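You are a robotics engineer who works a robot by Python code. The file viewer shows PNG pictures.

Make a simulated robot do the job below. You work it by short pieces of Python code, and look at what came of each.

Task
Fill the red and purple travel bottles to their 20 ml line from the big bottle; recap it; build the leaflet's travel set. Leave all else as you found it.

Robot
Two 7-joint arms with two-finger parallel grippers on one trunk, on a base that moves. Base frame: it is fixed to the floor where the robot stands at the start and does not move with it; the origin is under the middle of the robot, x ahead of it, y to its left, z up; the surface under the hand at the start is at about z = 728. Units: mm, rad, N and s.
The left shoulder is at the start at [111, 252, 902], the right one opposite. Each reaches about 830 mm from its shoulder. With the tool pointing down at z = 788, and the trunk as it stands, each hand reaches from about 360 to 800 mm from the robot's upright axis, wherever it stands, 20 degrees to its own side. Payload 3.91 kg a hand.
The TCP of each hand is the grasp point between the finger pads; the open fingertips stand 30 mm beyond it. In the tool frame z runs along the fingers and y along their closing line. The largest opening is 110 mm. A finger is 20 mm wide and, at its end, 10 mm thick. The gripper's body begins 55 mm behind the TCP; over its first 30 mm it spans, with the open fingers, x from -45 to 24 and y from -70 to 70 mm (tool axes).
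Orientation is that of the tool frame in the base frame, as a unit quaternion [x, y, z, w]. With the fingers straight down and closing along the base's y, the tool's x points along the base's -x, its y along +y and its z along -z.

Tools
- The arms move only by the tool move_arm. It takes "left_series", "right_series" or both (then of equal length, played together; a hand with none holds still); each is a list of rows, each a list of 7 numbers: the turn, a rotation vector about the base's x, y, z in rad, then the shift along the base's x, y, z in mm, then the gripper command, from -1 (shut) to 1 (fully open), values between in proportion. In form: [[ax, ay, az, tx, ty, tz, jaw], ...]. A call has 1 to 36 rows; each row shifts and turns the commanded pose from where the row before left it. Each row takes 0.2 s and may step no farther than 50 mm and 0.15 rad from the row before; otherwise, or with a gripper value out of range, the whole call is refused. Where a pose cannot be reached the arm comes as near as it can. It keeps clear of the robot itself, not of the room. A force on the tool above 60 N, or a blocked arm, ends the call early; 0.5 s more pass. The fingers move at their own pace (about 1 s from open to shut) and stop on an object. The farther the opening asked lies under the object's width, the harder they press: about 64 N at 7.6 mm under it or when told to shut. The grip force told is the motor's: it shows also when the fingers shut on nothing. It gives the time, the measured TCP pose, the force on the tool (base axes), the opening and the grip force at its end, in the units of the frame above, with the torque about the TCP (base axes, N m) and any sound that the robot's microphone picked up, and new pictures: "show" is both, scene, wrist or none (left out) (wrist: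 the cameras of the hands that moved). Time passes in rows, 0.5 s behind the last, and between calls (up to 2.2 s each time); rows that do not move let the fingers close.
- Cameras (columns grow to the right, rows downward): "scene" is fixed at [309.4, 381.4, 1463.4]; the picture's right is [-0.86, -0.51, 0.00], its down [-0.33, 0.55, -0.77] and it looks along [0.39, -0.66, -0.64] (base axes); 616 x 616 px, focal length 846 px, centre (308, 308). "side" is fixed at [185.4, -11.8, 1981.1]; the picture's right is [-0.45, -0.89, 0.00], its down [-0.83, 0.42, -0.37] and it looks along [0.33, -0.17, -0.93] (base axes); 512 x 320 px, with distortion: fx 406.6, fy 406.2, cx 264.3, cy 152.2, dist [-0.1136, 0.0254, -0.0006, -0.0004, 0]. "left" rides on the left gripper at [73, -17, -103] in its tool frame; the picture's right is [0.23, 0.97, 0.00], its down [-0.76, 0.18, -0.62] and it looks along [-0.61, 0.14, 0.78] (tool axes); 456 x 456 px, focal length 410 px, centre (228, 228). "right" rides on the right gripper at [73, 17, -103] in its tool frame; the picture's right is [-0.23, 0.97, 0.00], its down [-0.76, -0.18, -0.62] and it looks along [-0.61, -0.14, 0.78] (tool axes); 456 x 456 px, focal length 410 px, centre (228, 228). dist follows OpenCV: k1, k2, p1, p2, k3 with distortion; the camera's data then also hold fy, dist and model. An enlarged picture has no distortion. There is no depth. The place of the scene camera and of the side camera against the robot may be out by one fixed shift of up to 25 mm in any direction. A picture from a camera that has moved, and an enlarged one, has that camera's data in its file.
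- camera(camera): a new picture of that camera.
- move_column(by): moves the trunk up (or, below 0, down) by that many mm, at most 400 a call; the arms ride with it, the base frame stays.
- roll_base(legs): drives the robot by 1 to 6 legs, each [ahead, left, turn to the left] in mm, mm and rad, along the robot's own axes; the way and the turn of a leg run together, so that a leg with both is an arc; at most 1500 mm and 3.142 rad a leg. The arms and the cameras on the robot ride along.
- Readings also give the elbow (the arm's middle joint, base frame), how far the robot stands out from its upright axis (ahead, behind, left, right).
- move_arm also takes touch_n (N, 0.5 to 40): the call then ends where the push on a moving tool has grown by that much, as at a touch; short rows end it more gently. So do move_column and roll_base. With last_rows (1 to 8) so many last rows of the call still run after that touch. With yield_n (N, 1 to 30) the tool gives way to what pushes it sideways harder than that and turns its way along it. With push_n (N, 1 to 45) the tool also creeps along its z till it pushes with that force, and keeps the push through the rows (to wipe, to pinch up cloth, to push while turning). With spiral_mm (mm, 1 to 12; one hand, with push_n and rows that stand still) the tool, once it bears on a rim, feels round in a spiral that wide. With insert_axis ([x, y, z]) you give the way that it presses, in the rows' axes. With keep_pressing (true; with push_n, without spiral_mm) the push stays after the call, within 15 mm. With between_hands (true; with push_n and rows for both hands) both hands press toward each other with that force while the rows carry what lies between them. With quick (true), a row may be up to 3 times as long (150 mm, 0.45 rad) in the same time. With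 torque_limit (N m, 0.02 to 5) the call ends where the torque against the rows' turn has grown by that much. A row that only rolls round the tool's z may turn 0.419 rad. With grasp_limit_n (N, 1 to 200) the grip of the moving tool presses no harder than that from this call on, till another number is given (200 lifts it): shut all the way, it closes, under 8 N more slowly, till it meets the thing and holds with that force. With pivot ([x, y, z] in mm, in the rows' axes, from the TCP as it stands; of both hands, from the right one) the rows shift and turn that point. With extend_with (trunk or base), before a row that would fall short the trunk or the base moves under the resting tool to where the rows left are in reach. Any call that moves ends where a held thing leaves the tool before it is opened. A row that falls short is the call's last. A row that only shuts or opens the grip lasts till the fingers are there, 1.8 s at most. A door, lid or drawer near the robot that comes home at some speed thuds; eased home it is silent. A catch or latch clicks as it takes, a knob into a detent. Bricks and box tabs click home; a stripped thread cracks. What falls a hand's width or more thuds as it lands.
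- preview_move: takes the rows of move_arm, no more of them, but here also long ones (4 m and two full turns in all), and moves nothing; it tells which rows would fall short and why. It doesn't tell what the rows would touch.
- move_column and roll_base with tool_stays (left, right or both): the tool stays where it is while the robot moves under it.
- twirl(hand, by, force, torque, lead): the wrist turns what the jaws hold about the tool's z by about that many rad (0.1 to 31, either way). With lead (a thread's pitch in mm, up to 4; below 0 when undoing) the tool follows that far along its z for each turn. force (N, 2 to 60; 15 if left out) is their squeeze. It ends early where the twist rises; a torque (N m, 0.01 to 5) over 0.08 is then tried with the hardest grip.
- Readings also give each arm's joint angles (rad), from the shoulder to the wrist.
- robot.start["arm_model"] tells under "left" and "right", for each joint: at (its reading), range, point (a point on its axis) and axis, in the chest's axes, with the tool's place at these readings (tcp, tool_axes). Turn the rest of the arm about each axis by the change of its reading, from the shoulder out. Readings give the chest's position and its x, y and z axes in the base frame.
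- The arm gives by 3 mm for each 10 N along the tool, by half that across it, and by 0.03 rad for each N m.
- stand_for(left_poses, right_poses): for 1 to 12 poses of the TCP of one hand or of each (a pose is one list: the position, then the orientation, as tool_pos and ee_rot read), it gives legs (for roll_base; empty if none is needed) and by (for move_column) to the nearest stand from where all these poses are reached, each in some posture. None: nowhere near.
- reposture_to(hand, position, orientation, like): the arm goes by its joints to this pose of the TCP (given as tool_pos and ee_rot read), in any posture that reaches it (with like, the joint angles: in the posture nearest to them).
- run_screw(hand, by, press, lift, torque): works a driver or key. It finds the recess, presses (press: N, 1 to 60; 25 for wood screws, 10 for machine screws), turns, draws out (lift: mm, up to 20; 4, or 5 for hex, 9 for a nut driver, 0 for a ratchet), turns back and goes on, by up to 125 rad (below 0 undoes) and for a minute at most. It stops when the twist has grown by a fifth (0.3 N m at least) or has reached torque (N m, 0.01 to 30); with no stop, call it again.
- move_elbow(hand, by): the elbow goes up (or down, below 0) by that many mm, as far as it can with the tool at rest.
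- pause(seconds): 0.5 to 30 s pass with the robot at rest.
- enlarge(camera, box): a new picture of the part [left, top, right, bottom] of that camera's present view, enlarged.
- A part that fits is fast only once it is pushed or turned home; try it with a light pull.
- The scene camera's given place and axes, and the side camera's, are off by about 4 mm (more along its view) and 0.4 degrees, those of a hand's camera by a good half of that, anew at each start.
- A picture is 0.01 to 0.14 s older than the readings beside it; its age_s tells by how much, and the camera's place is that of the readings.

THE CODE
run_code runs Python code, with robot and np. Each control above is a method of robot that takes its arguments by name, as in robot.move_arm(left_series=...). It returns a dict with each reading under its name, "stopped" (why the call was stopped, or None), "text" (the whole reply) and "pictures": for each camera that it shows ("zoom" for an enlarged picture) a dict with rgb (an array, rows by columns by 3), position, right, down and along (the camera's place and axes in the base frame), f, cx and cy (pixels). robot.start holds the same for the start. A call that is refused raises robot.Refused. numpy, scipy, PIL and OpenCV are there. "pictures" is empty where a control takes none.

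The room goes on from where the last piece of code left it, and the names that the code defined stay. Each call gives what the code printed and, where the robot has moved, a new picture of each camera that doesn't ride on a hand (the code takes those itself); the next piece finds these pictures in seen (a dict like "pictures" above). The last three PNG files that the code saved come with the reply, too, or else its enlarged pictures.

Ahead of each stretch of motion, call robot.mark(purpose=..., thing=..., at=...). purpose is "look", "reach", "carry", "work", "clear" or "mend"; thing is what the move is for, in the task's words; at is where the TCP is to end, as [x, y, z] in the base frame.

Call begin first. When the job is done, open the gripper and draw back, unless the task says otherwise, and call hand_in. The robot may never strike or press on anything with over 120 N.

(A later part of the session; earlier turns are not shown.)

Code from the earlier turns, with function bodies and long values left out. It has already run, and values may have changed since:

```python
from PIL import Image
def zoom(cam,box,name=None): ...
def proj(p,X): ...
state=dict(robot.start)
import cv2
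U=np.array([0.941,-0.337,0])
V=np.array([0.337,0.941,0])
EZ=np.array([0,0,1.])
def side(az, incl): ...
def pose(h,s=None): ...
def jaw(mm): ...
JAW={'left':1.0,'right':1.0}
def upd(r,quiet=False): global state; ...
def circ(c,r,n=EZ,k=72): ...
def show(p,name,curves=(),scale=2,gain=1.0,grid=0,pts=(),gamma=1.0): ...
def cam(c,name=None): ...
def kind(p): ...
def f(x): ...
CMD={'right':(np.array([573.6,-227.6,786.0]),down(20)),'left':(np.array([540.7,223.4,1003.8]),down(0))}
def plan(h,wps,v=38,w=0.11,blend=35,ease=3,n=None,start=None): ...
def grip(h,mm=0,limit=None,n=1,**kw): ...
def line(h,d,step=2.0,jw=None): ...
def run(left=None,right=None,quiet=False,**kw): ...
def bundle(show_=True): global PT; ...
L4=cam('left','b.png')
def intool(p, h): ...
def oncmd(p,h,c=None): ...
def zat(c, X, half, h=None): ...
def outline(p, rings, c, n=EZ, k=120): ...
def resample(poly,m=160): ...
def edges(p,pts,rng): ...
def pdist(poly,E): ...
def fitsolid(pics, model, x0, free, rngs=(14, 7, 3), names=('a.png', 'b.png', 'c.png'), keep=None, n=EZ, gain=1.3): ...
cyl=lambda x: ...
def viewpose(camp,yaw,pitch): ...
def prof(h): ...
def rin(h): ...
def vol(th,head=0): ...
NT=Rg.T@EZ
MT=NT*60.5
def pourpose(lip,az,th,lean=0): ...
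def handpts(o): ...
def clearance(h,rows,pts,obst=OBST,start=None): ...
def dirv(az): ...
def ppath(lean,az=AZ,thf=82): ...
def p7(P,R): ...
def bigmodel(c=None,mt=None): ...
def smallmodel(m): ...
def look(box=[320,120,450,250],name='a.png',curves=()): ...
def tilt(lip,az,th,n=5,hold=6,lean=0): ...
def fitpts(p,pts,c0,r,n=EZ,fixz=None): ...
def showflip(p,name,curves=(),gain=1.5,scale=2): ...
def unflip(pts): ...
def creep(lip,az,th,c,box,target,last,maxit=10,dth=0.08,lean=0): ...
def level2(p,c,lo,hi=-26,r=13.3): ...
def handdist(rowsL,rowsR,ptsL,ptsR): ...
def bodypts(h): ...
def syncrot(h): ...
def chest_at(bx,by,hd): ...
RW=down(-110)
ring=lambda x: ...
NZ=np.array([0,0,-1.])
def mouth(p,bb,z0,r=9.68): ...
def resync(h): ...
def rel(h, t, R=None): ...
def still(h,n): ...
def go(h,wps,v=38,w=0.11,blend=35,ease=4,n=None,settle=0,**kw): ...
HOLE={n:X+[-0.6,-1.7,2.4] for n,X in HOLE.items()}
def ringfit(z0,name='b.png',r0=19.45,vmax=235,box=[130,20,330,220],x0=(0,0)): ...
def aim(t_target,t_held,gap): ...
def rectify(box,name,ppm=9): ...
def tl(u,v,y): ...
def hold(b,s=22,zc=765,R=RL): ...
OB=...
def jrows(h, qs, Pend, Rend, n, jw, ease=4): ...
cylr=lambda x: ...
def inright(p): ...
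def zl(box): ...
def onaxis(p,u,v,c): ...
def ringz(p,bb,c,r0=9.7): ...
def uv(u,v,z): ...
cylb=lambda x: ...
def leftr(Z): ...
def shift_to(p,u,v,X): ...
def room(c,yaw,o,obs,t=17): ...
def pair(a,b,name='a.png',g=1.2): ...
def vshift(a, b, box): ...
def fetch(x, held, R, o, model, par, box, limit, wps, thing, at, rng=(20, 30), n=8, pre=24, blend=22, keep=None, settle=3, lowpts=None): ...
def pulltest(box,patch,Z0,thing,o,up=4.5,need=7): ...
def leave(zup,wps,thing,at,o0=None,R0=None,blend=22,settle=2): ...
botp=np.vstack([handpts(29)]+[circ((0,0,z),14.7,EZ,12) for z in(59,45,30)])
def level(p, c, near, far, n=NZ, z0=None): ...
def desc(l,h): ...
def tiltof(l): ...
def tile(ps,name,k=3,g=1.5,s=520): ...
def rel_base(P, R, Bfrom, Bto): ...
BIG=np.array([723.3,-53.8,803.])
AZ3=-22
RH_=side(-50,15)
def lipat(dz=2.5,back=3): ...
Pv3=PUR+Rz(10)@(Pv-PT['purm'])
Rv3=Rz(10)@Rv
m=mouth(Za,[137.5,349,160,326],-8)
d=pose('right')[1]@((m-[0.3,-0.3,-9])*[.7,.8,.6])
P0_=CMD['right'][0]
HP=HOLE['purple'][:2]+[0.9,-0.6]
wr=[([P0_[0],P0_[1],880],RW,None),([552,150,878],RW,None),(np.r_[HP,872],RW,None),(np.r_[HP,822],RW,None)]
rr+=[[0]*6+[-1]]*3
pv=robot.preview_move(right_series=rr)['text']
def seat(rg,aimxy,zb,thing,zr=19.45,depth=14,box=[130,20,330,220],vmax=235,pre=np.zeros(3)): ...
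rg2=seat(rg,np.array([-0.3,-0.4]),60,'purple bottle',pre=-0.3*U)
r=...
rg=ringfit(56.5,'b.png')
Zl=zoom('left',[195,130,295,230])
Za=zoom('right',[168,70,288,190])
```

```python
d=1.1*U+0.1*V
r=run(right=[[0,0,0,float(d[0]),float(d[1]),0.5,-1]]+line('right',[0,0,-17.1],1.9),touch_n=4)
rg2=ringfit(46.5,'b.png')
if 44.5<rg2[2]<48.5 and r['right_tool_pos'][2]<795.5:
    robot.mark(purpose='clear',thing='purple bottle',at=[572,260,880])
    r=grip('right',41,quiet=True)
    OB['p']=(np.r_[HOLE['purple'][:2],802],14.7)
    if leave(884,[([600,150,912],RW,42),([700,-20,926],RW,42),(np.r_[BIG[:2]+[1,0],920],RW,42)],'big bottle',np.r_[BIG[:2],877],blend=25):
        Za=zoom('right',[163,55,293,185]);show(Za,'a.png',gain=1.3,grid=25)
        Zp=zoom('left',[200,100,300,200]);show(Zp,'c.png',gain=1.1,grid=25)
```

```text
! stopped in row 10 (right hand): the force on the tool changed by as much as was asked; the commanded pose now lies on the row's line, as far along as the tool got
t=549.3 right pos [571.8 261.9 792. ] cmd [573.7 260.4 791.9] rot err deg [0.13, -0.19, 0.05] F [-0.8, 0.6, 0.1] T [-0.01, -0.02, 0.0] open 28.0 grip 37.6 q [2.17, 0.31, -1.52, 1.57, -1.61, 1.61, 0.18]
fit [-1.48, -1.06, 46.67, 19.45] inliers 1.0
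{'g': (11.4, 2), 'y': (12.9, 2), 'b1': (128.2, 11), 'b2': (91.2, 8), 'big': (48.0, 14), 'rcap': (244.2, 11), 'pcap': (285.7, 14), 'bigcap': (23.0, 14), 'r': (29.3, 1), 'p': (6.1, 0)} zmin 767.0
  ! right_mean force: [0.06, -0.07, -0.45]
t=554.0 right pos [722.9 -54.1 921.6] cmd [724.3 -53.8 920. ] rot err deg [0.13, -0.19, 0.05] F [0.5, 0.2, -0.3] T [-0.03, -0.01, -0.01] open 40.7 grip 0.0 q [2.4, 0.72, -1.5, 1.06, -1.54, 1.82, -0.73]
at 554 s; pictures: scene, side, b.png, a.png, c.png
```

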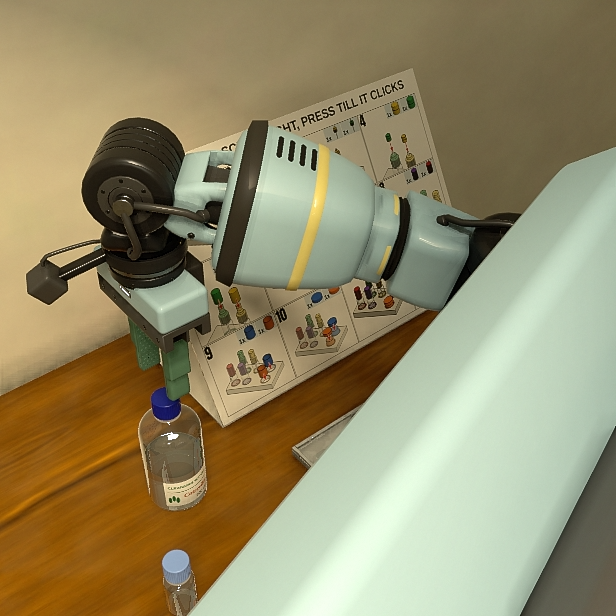

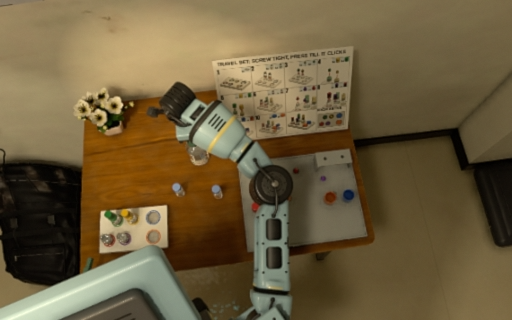

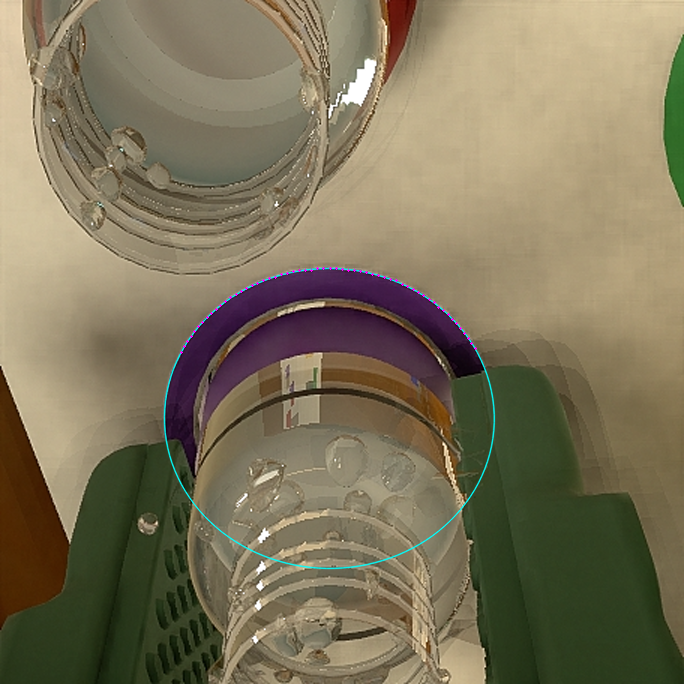

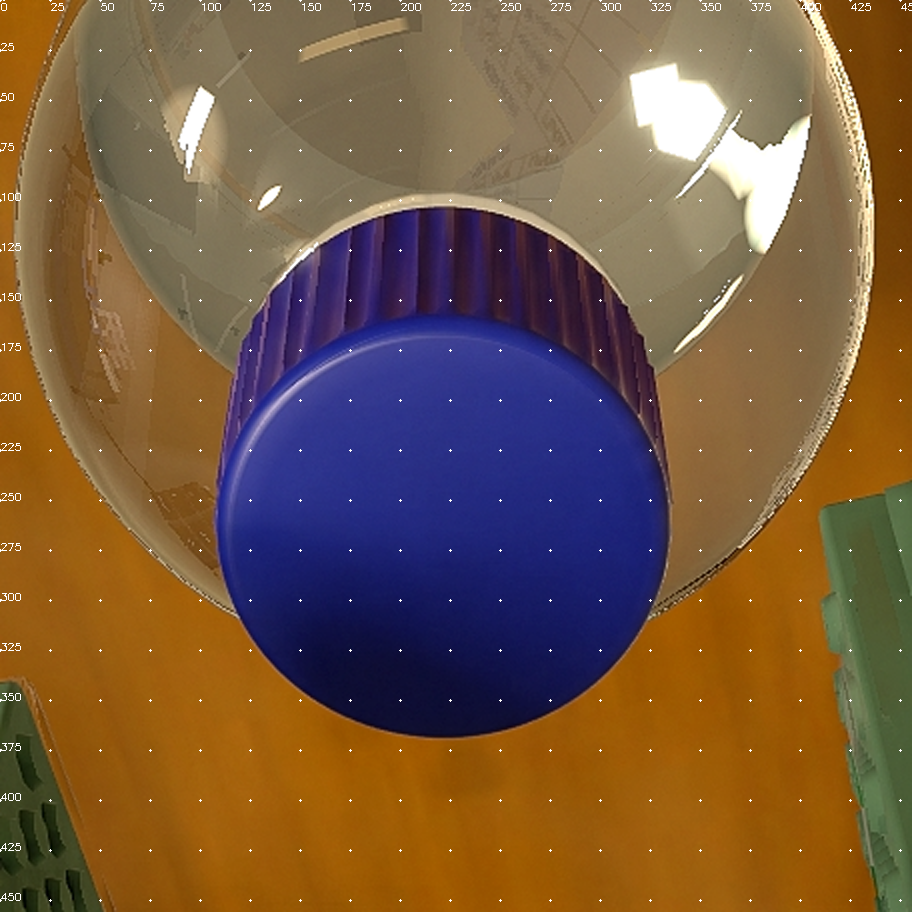

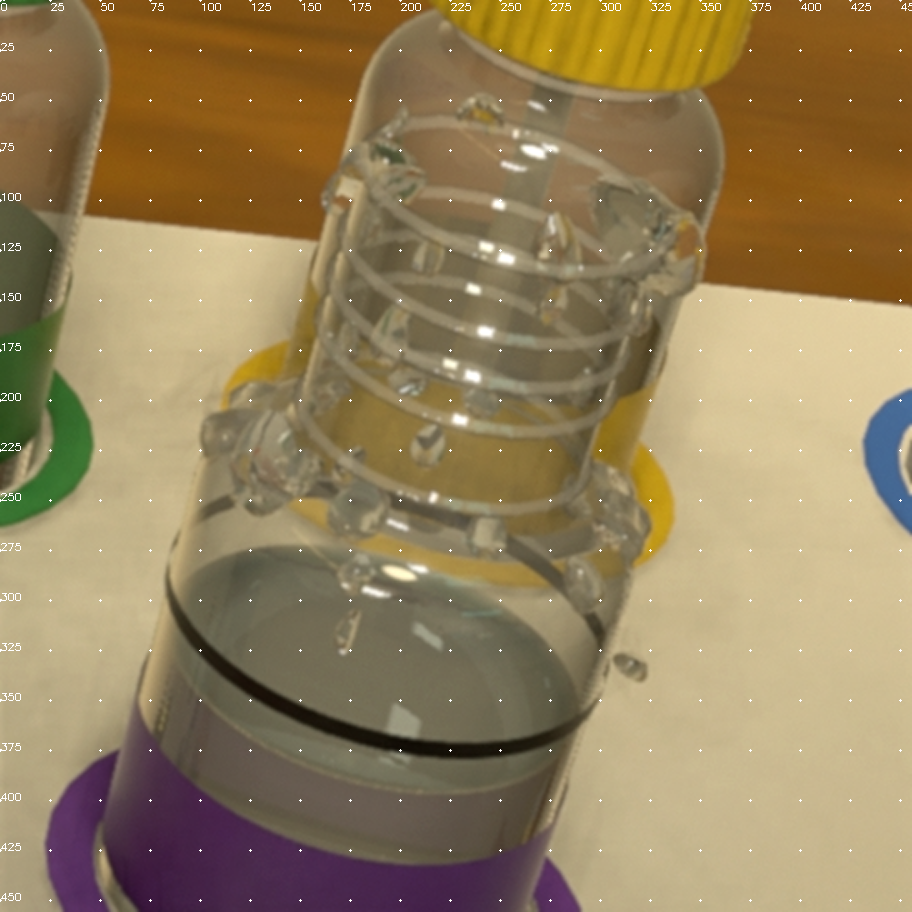

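```python
xg=fitsolid([intool(Za,'right')],cylr,[0,-0.5,53.5,13.7,19],[0,1,3,4],rngs=(25,14,7,3),n=NZ,names=['b.png'],keep=lambda i,j,E:(E[:,1]>150))
tg=aim(xg[:3],(0.2,-0.4,12.5),0);print(tg)
robot.mark(purpose='mend',thing='big bottle (purple bottle is 2 ml under its line)',at=[float(v) for v in tg])
r=go('right',[(tg+[0,0,26],RW,42),(tg,RW,42)],n=8,ease=3,blend=6,settle=1)
Zb=zoom('right',[158,105,298,245])
xg2=fitsolid([intool(Zb,'right')],cylr,[0.2,-0.4,12.5,xg[3],19],[0,1,2],rngs=(20,10,5,3),n=NZ,names=['b.png'],keep=lambda i,j,E:(E[:,1]>180))
H=np.array([600.,120,880])
if np.linalg.norm(xg2[:3]-[0.2,-0.4,12.5])<3:
    d=pose('right')[1]@((xg2[:3]-[0.2,-0.4,12.5])*[.7,.7,.6])
    r=run(right=[[0,0,0]+[float(v) for v in d]+[jaw(37)],[0]*6+[-1]],grasp_limit_n=60)
    BIGGRIP=CMD['right'][0].copy();HRZ=H[2]+64.3+12.5
    rr=plan('right',[(BIGGRIP+[0,0,92],RW,None),(np.r_[H[:2]+[8,-12],HRZ+13],RW,None),(np.r_[H[:2],HRZ],RW,None)],v=24,blend=22,ease=4)
    rl=plan('left',[((498,318,895),side(-38,10),95),(H-95*RH_[:,2],RH_,100)],n=len(rr),blend=30,ease=4)
    rr+=[[0]*6+[-1]]*2;rl+=[[0]*6+[jaw(100)]]*2
    bigp=np.vstack([circ((0,0,z),31,EZ,16) for z in(58,90,120,153)])
    OBx={k:OB[k] for k in('g','y','r','p','b1','b2')}
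    clearance('right',rr,bigp,OBx);clearance('left',rl,np.vstack([handpts(100),bodypts('left')]),OBx)
    print(len(rr),handdist(rl,rr,np.vstack([handpts(100),bodypts('left')]),np.vstack([handpts(27),bodypts('right'),bigp])))
    print(robot.preview_move(left_series=rl,right_series=rr)['text'])
```

```text
fit [0.97, -0.57, 53.5, 13.54, 17.21] inliers 1.0
[724.5 -52.9 879. ]
t=555.9 right pos [723.9 -52.1 881.2] cmd [724.5 -52.9 879. ] rot err deg [0.13, -0.19, 0.05] F [0.4, 0.3, -0.9] T [0.01, 0.0, 0.0] open 40.7 grip 0.1 q [2.34, 0.75, -1.5, 1.12, -1.56, 1.75, -0.71]
fit [0.96, 0.54, 13.4, 13.54, 19.0] inliers 1.0
t=556.7 right pos [724.  -52.4 881. ] cmd [725.3 -52.7 878.5] rot err deg [0.07, -0.09, 0.05] F [0.2, 0.5, 0.5] T [0.02, -0.02, 0.0] open 25.7 grip 63.7 q [2.33, 0.74, -1.5, 1.12, -1.56, 1.75, -0.71]
{'g': (103.6, 18), 'y': (54.1, 16), 'r': (142.5, 18), 'p': (97.9, 16), 'b1': (78.8, 9), 'b2': (20.1, 12)} zmin 728.4
{'g': (63.2, 12), 'y': (54.0, 14), 'r': (54.1, 1), 'p': (67.8, 0), 'b1': (204.1, 16), 'b2': (159.5, 16)} zmin 763.0
19 [346, 346, 346, 347, 347, 337, 310, 276, 243, 211, 177, 140, 104, 75, 59, 50, 48, 48, 48]
every row is in reach
at 557 s; pictures: scene, side, b.png
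```

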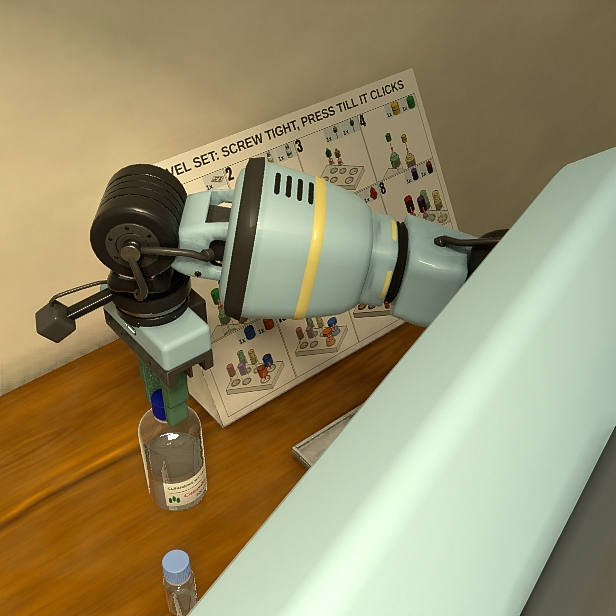

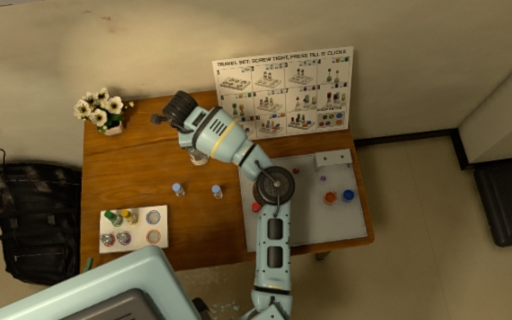

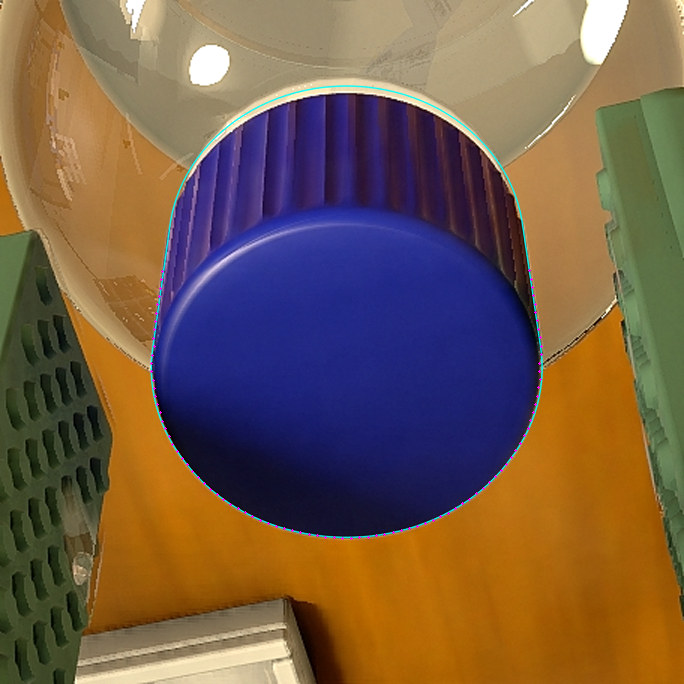

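```python
robot.mark(purpose='mend',thing='big bottle (to top up the purple bottle)',at=[float(v) for v in np.r_[H[:2],HRZ]])
r=run(left=rl,right=rr)
La=cam('left');show(La,'a.png',[circ(np.r_[H[:2],H[2]],31),circ(np.r_[H[:2],H[2]+64.3],13.5),circ(np.r_[H[:2],H[2]-76.5],31)],gain=1.2,grid=50)
Zb=zoom('right',[158,105,298,245]);show(Zb,'b.png',gain=1.2)
```

```text
! left_mean force: [-0.11, -0.25, -0.13]
  ! right_mean force: [0.01, 0.07, -1.89]
t=561.1 left pos [541.3 188.6 906.8] cmd [541.  190.3 904.6] rot err deg [-0.19, 0.0, -0.7] F [-0.7, -0.2, -0.5] T [-0.01, 0.0, -0.02] open 99.4 grip 0.1 q [2.52, 0.34, -1.96, 2.09, 0.03, -0.62, -1.26]
t=561.1 right pos [597.3 120.5 958.4] cmd [600.  120.  956.8] rot err deg [0.13, -0.19, 0.05] F [-0.1, -0.6, -2.0] T [-0.01, 0.01, -0.03] open 25.7 grip 64.3 q [2.52, 0.62, -1.5, 1.6, -1.31, 1.81, -0.07]
at 561 s; pictures: scene, side, a.png, b.png
```

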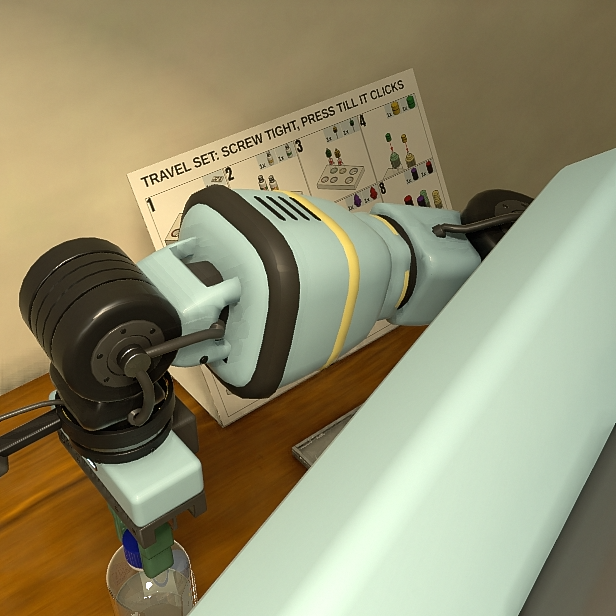

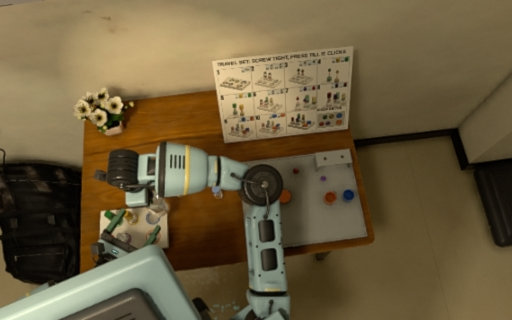

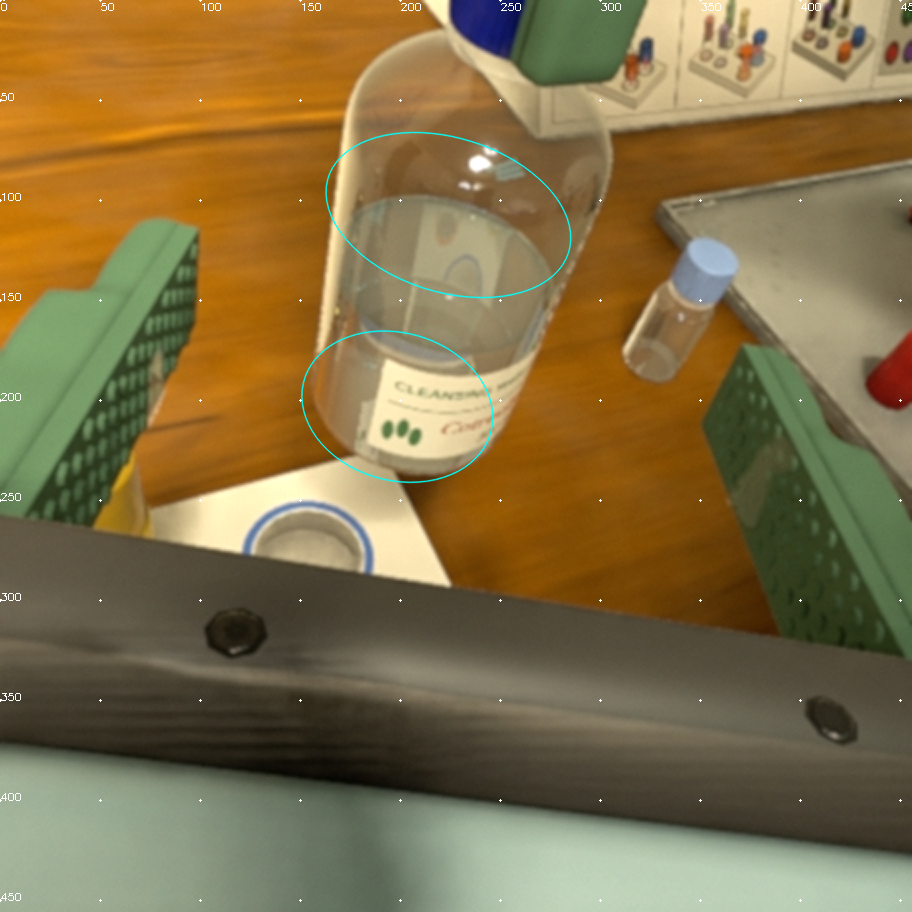

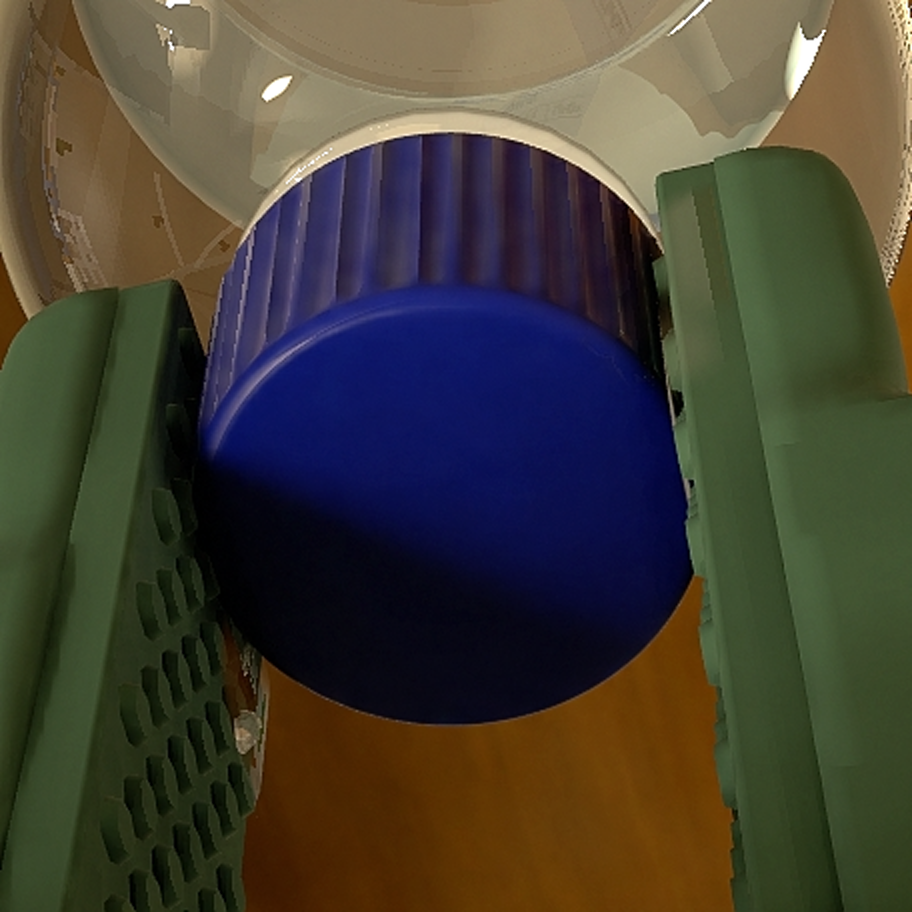

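```python
r=go('left',[(H+[-1,-0.8,-0.5],RH_,80)],n=8,ease=3,settle=2)
La=cam('left')
def blend(a,b,name,s=2):
    A=cv2.resize(a['rgb'],None,fx=s,fy=s,interpolation=cv2.INTER_CUBIC);B=cv2.resize(b['rgb'],None,fx=s,fy=s,interpolation=cv2.INTER_CUBIC);Image.fromarray(np.hstack([A,B])).save(name)
show(La,'a.png',gain=1.2,grid=25);show(L4,'b.png',gain=1.2,grid=25)
```

```text
! left_mean force: [-0.04, -0.4, 0.07]
t=563.2 left pos [600.5 117.6 880.5] cmd [599.  119.2 879.5] rot err deg [-0.21, 0.22, -0.97] F [0.8, -0.8, -0.3] T [0.04, 0.0, -0.04] open 79.8 grip 0.0 q [2.42, 0.1, -1.94, 1.74, 0.03, -0.52, -1.27]
at 563 s; pictures: scene, side, a.png, b.png
```

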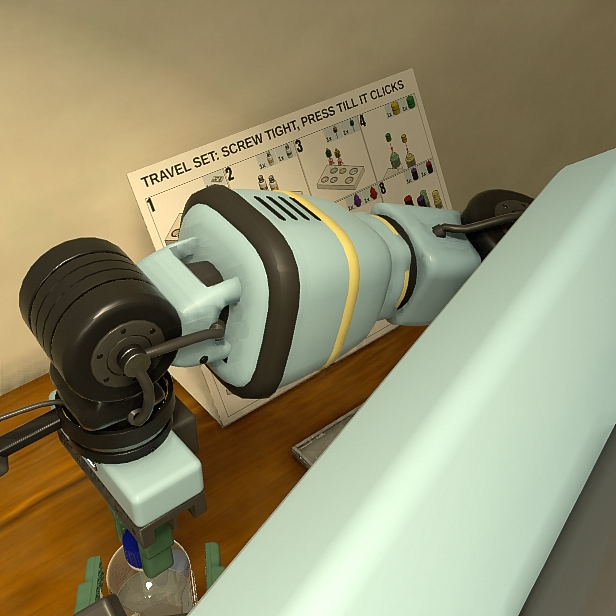

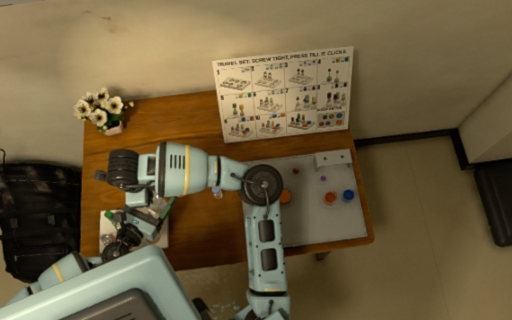

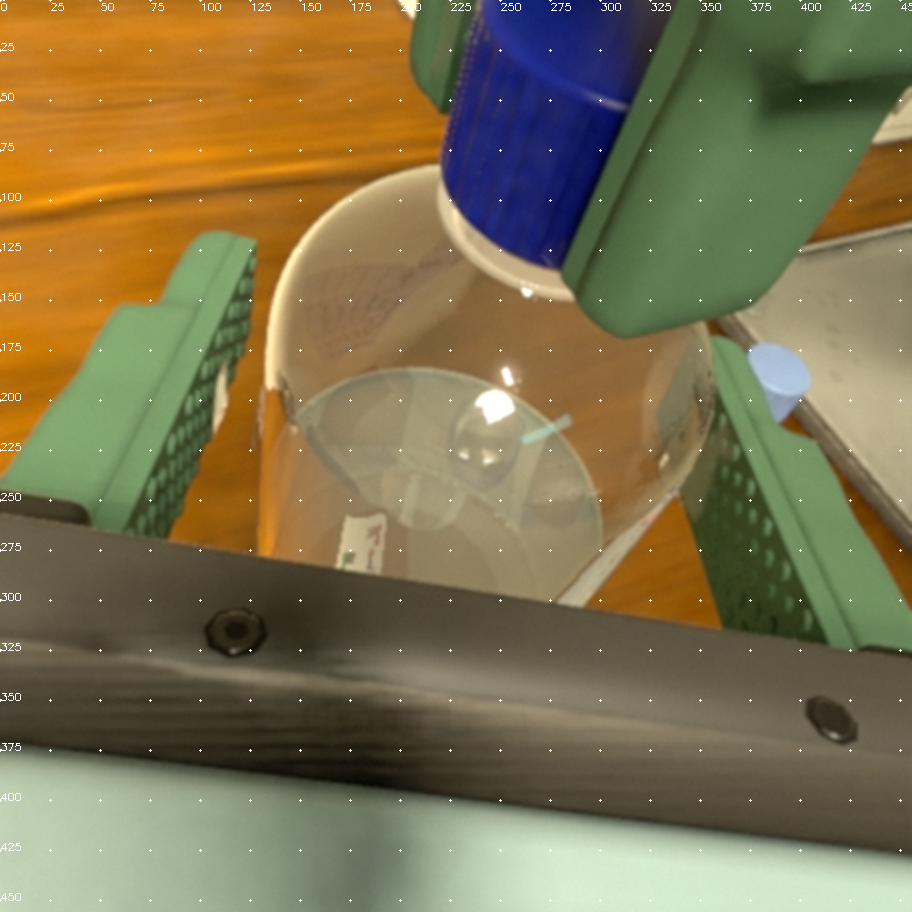

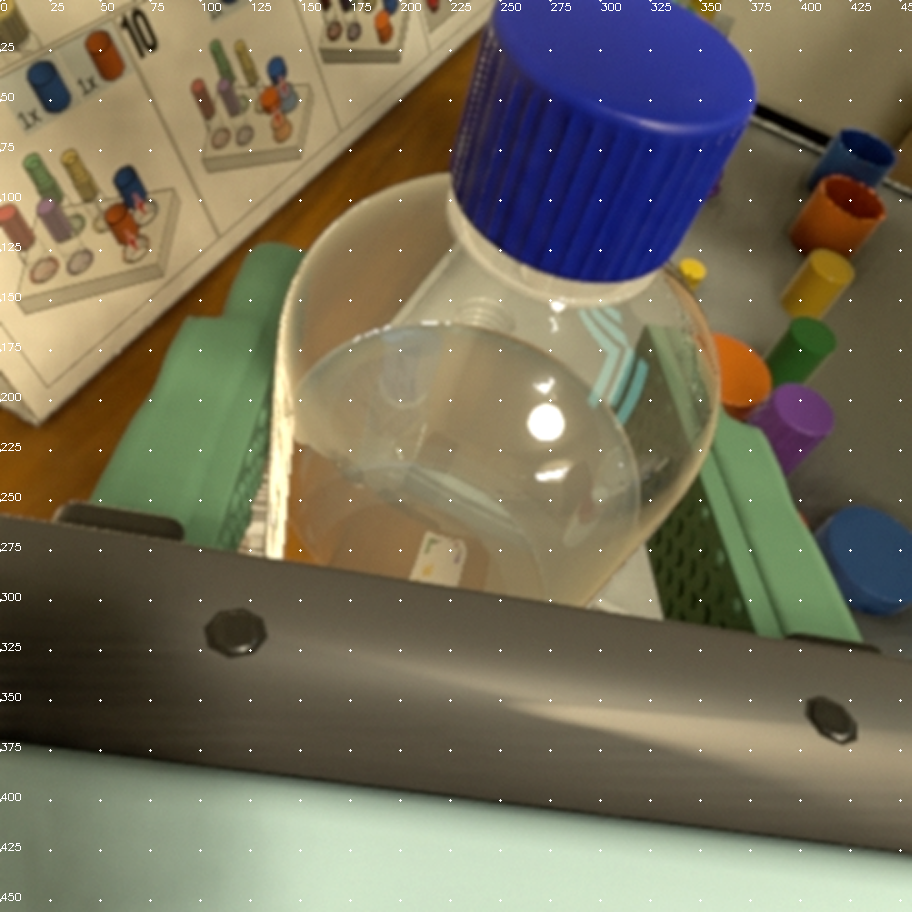

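```python
d=pose('left')[1]@np.array([0.5,-0.9,0])
r=run(left=[[0,0,0]+[float(v) for v in d]+[jaw(70)],[0]*6+[-1]],grasp_limit_n=55)
print(r['right_ft_force'],r['right_ft_torque'])
HL=(CMD['left'][0].copy(),CMD['left'][1].copy());HLm=pose('left');HRm=pose('right');HRc=CMD['right'][0].copy()
La=cam('left');show(La,'a.png',gain=1.2,grid=25);LCAP=La
if 58<r['left_opening']<64:
    robot.mark(purpose='mend',thing="big bottle's cap (undo, to top up)",at=[float(v) for v in HRc+[0,0,8]])
    r=robot.twirl(hand='right',by=-20,force=30,torque=1.2,lead=-3);upd(r)
    La=cam('left');show(La,'b.png',gain=1.2,grid=25)
```

```text
t=564.3 left pos [599.2 118.2 882.1] cmd [599.8 119.7 880. ] rot err deg [-0.05, 0.14, -0.85] F [1.6, 0.8, -0.3] T [-0.01, 0.0, 0.03] open 60.8 grip 50.4 q [2.42, 0.1, -1.94, 1.73, 0.03, -0.52, -1.27]
[-0.2, -1.2, -1.4] [-0.07, 0.06, -0.03]
clock: 598.8
left_tool_pos: [600.3, 118.7, 882.3]
left_ee_rot: [0.717, -0.339, 0.549, 0.262]
left_ft_force: [0.6, -0.9, -1.1]
left_ft_torque: [-0.01, 0.0, 0.0]
left_opening: 60.8
left_grasp_force: 50.5
left_joint angles: [2.44, 0.101, -1.943, 1.737, 0.047, -0.52, -1.269]
right_tool_pos: [597.7, 119.5, 968.3]
right_ee_rot: [-0.343, 0.939, 0.0, -0.003]
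right_ft_force: [0.0, 0.0, 0.1]
right_ft_torque: [0.0, -0.03, 0.01]
right_opening: 25.8
right_grasp_force: 31.2
right_joint angles: [2.405, 0.592, -1.292, 1.574, -1.395, 1.957, -2.663]
fingers rolled: -8.901
strokes: 4
stopped: it has come off its thread and is still held
at 599 s; pictures: scene, side, a.png, b.png
```

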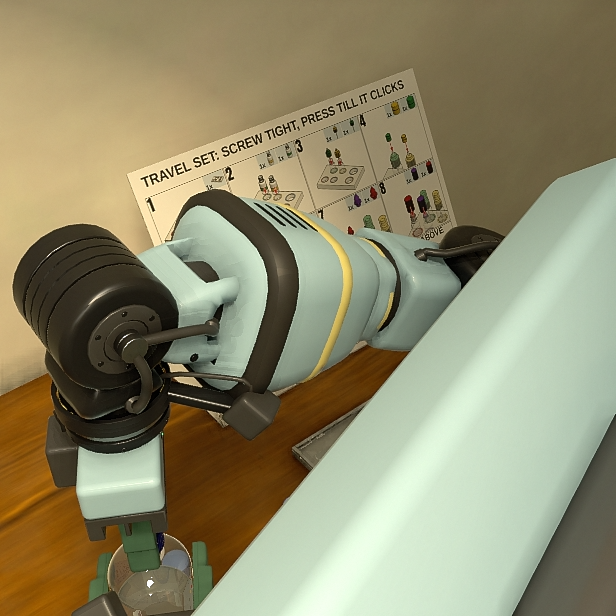

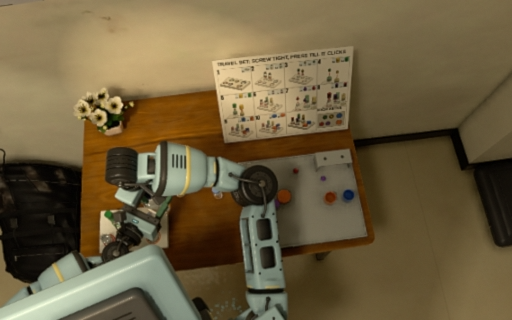

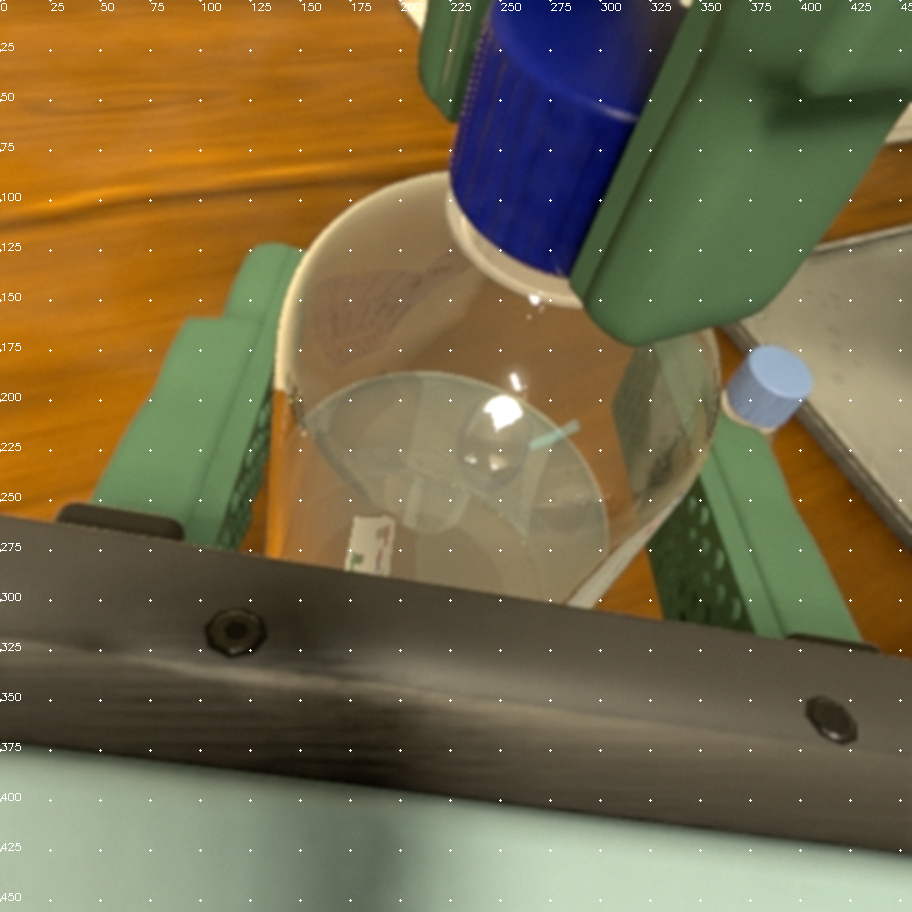

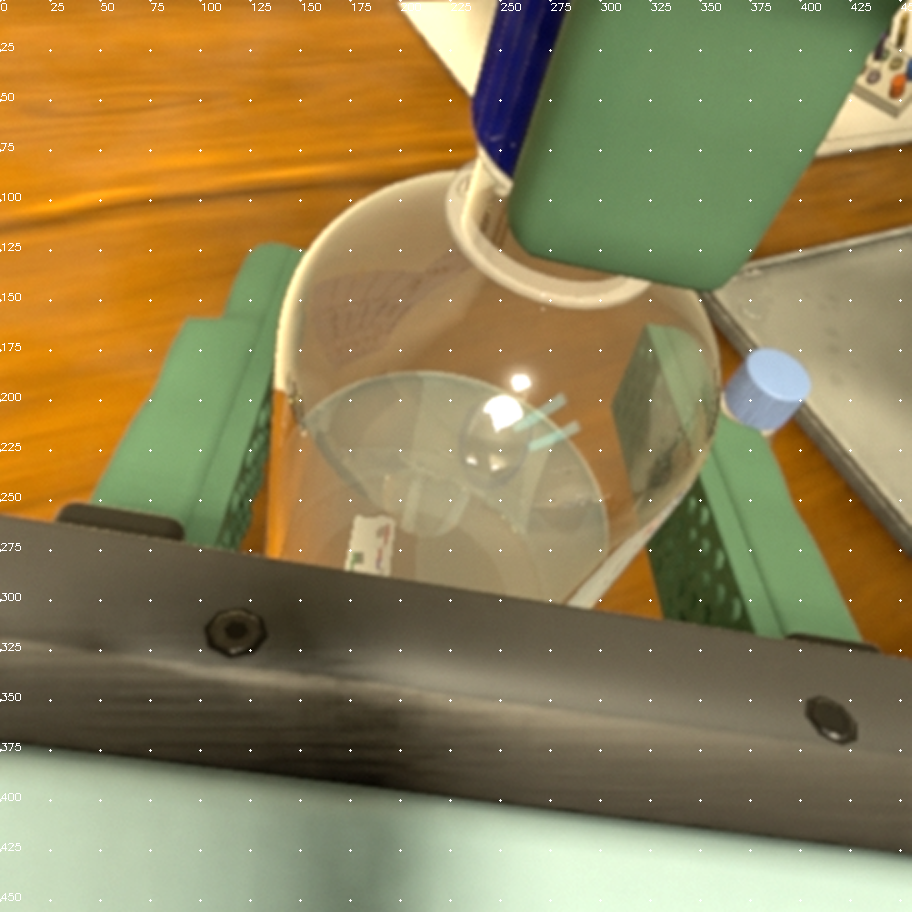

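```python
resync('right');JAW['right']=-1;OFFR=pose('right');OFFL=pose('left')
REF2=zoom('right',[158,85,298,225]);show(REF2,'b.png',gain=1.3,grid=25)
PUR=np.array([571.6,261.0,801.0])
P0_,R0_=CMD['right']
wl=[((540,168,900),side(-40,24)),((516,245,897),side(-28,52)),pourpose(lipat(52),AZ3,68),pourpose(lipat(13),AZ3,78)]
rl=plan('left',wl,v=22,w=0.06,blend=25,ease=4)
n=len(rl)+5
rl=[[0]*6+[-1]]*4+rl+[[0]*6+[-1]]*3
rr=plan('right',[(P0_+[0,0,20],R0_),((560,40,965),R0_),((510,70,905),Rv3),(Pv3,Rv3)],n=len(rl)-6,blend=14,ease=4)
rr=line('right',[0,0,15],5)+plan('right',[((585,60,985),R0_),((515,60,915),Rv3),(Pv3,Rv3)],n=len(rl)-5,blend=30,ease=3,start=(P0_+[0,0,15],R0_))+[[0]*6+[-1]]*2
BPL=np.vstack([circ(MT-h_*NT,float(prof(np.array(h_))),NT,16) for h_ in(0.,10,20,26,32,43,70,100,137)]+[circ(MT-17.5*NT,13.3,NT,16)])
OBx={k:OB[k] for k in('g','y','r','b1','b2')};OBx['pn']=(PUR,9.9);OBx['pb']=(PUR-[0,0,19],14.7)
print(len(rl),len(rr));clearance('left',rl,np.vstack([BPL,handpts(62),bodypts('left')]),OBx);clearance('right',rr,np.vstack([handpts(27),circ((0,0,31),13.5,EZ,12)]),OBx)
print(handdist(rl,rr,np.vstack([BPL,handpts(62),bodypts('left')]),np.vstack([handpts(27),bodypts('right'),circ((0,0,31),13.5,EZ,12)])))
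print(robot.preview_move(left_series=rl,right_series=rr)['text'])
pp=oncmd({'f':409.9,'cx':228,'cy':228},'right',(Pv3,Rv3));print(proj(pp,PUR),proj(pp,PUR-[0,0,30]))
```

```text
36 36
{'g': (52.6, 30), 'y': (38.0, 0), 'r': (25.5, 32), 'b1': (130.6, 3), 'b2': (33.9, 3), 'pn': (10.9, 35), 'pb': (17.1, 35)} zmin 765.8
{'g': (130.6, 33), 'y': (86.4, 33), 'r': (142.5, 35), 'b1': (130.5, 21), 'b2': (108.0, 28), 'pn': (101.2, 35), 'pb': (106.9, 33)} zmin 838.7
[2, 7, 12, 12, 11, 10, 8, 19, 40, 54, 65, 75, 81, 84, 87, 91, 90, 87, 84, 82, 80, 78, 74, 70, 65, 60, 55, 50, 47, 45, 40, 33, 30, 29, 29, 29]
every row is in reach
[381.9 205.1] [368.5 169.5]
at 599 s; pictures: scene, side, b.png
```

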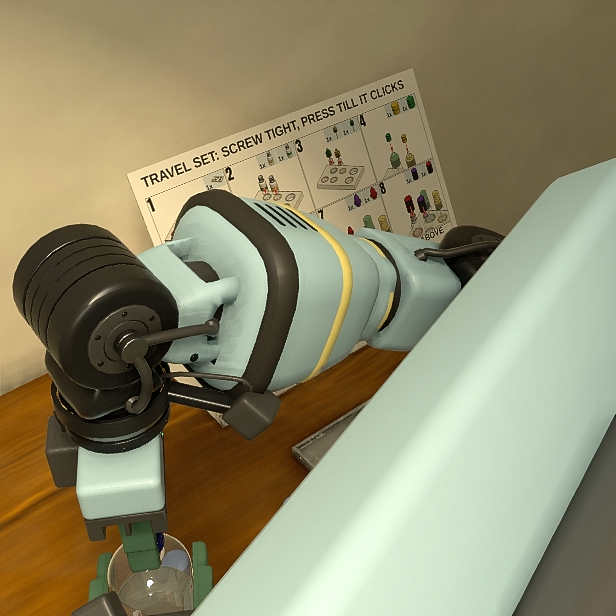

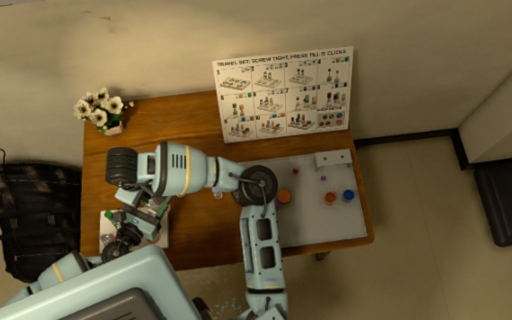

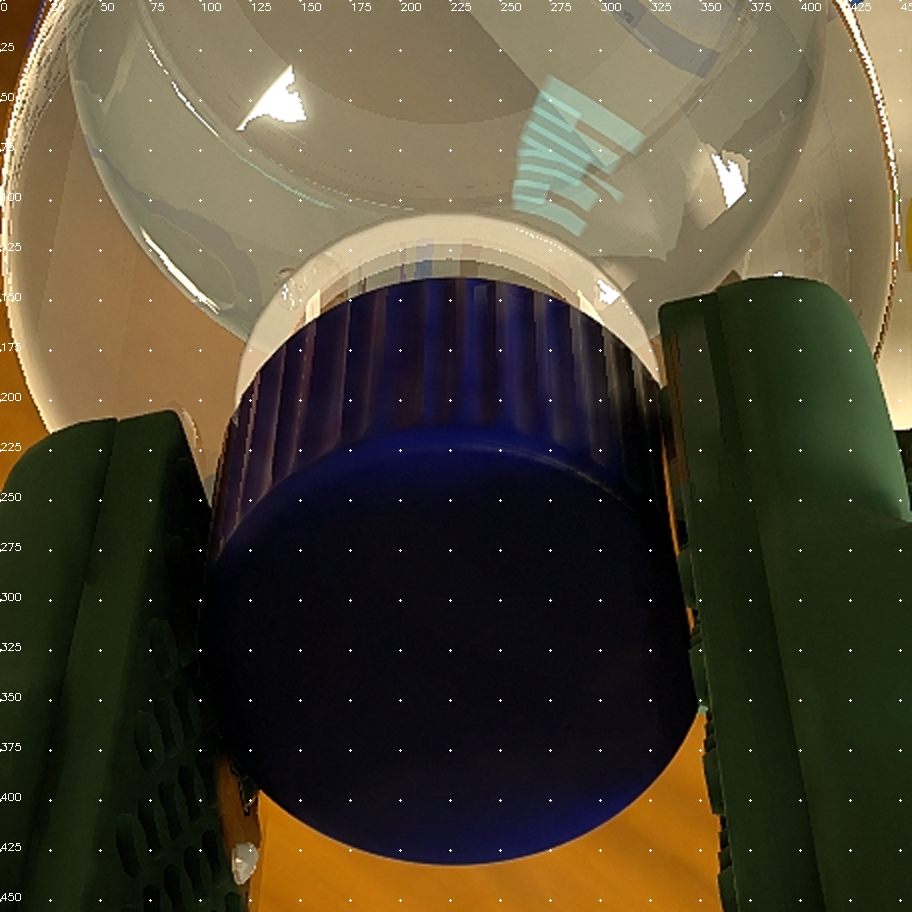

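```python
Pv3=Pv3-10*V
rl=plan('left',wl,v=23,w=0.063,blend=25,ease=4,n=28);rl=[[0]*6+[-1]]*5+rl+[[0]*6+[-1]]*3
rr=line('right',[0,0,18],6)+plan('right',[((585,55,986),R0_),((515,55,915),Rv3),(Pv3,Rv3)],n=31,blend=30,ease=3,start=(P0_+[0,0,18],R0_))+[[0]*6+[-1]]*2
print(handdist(rl,rr,np.vstack([BPL,handpts(62),bodypts('left')]),np.vstack([handpts(27),bodypts('right'),circ((0,0,31),13.5,EZ,12)])))
pv=robot.preview_move(left_series=rl,right_series=rr)['text'];print(pv)
if pv.startswith('every'):
    robot.mark(purpose='mend',thing='big bottle (top up the purple bottle)',at=[float(v) for v in pourpose(lipat(),AZ3,85)[0]])
    r=run(left=rl,right=rr)
    print(tiltof(state))
    BOX3=[305,110,435,240]
    Va=zoom('right',BOX3);show(Va,'a.png',gain=1.4,grid=25)
    La=cam('left');show(La,'b.png',gain=1.3,grid=25)
    Ra=cam('right');show(Ra,'c.png',gain=1.2,grid=50)
```

```text
[3, 9, 15, 15, 15, 14, 13, 13, 29, 48, 62, 73, 81, 87, 90, 94, 96, 92, 89, 87, 86, 85, 81, 77, 73, 68, 63, 59, 55, 52, 49, 42, 39, 38, 38, 38]
every row is in reach
  ! left_mean force: [0.19, 0.42, -1.86]
  ! right_mean force: [-0.65, 0.27, 0.1]
t=606.1 left pos [512.1 284.  815.7] cmd [511.9 285.1 812. ] rot err deg [-0.9, 0.21, -0.12] F [0.9, -0.4, -1.1] T [0.0, -0.04, -0.01] open 60.8 grip 49.6 q [2.52, 0.16, -1.87, 1.64, 1.92, -1.34, -2.29]
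t=606.1 right pos [522.6 133.7 872.6] cmd [523.  132.1 872.1] rot err deg [-0.11, 0.03, 0.2] F [0.1, 0.2, 0.2] T [-0.01, 0.04, -0.02] open 25.8 grip 62.2 q [2.36, 0.81, -1.49, 2.15, -1.57, 1.52, -2.25]
(77.86, [567.0, 261.9, 828.4])
at 606 s; pictures: scene, side, a.png, b.png, c.png
```

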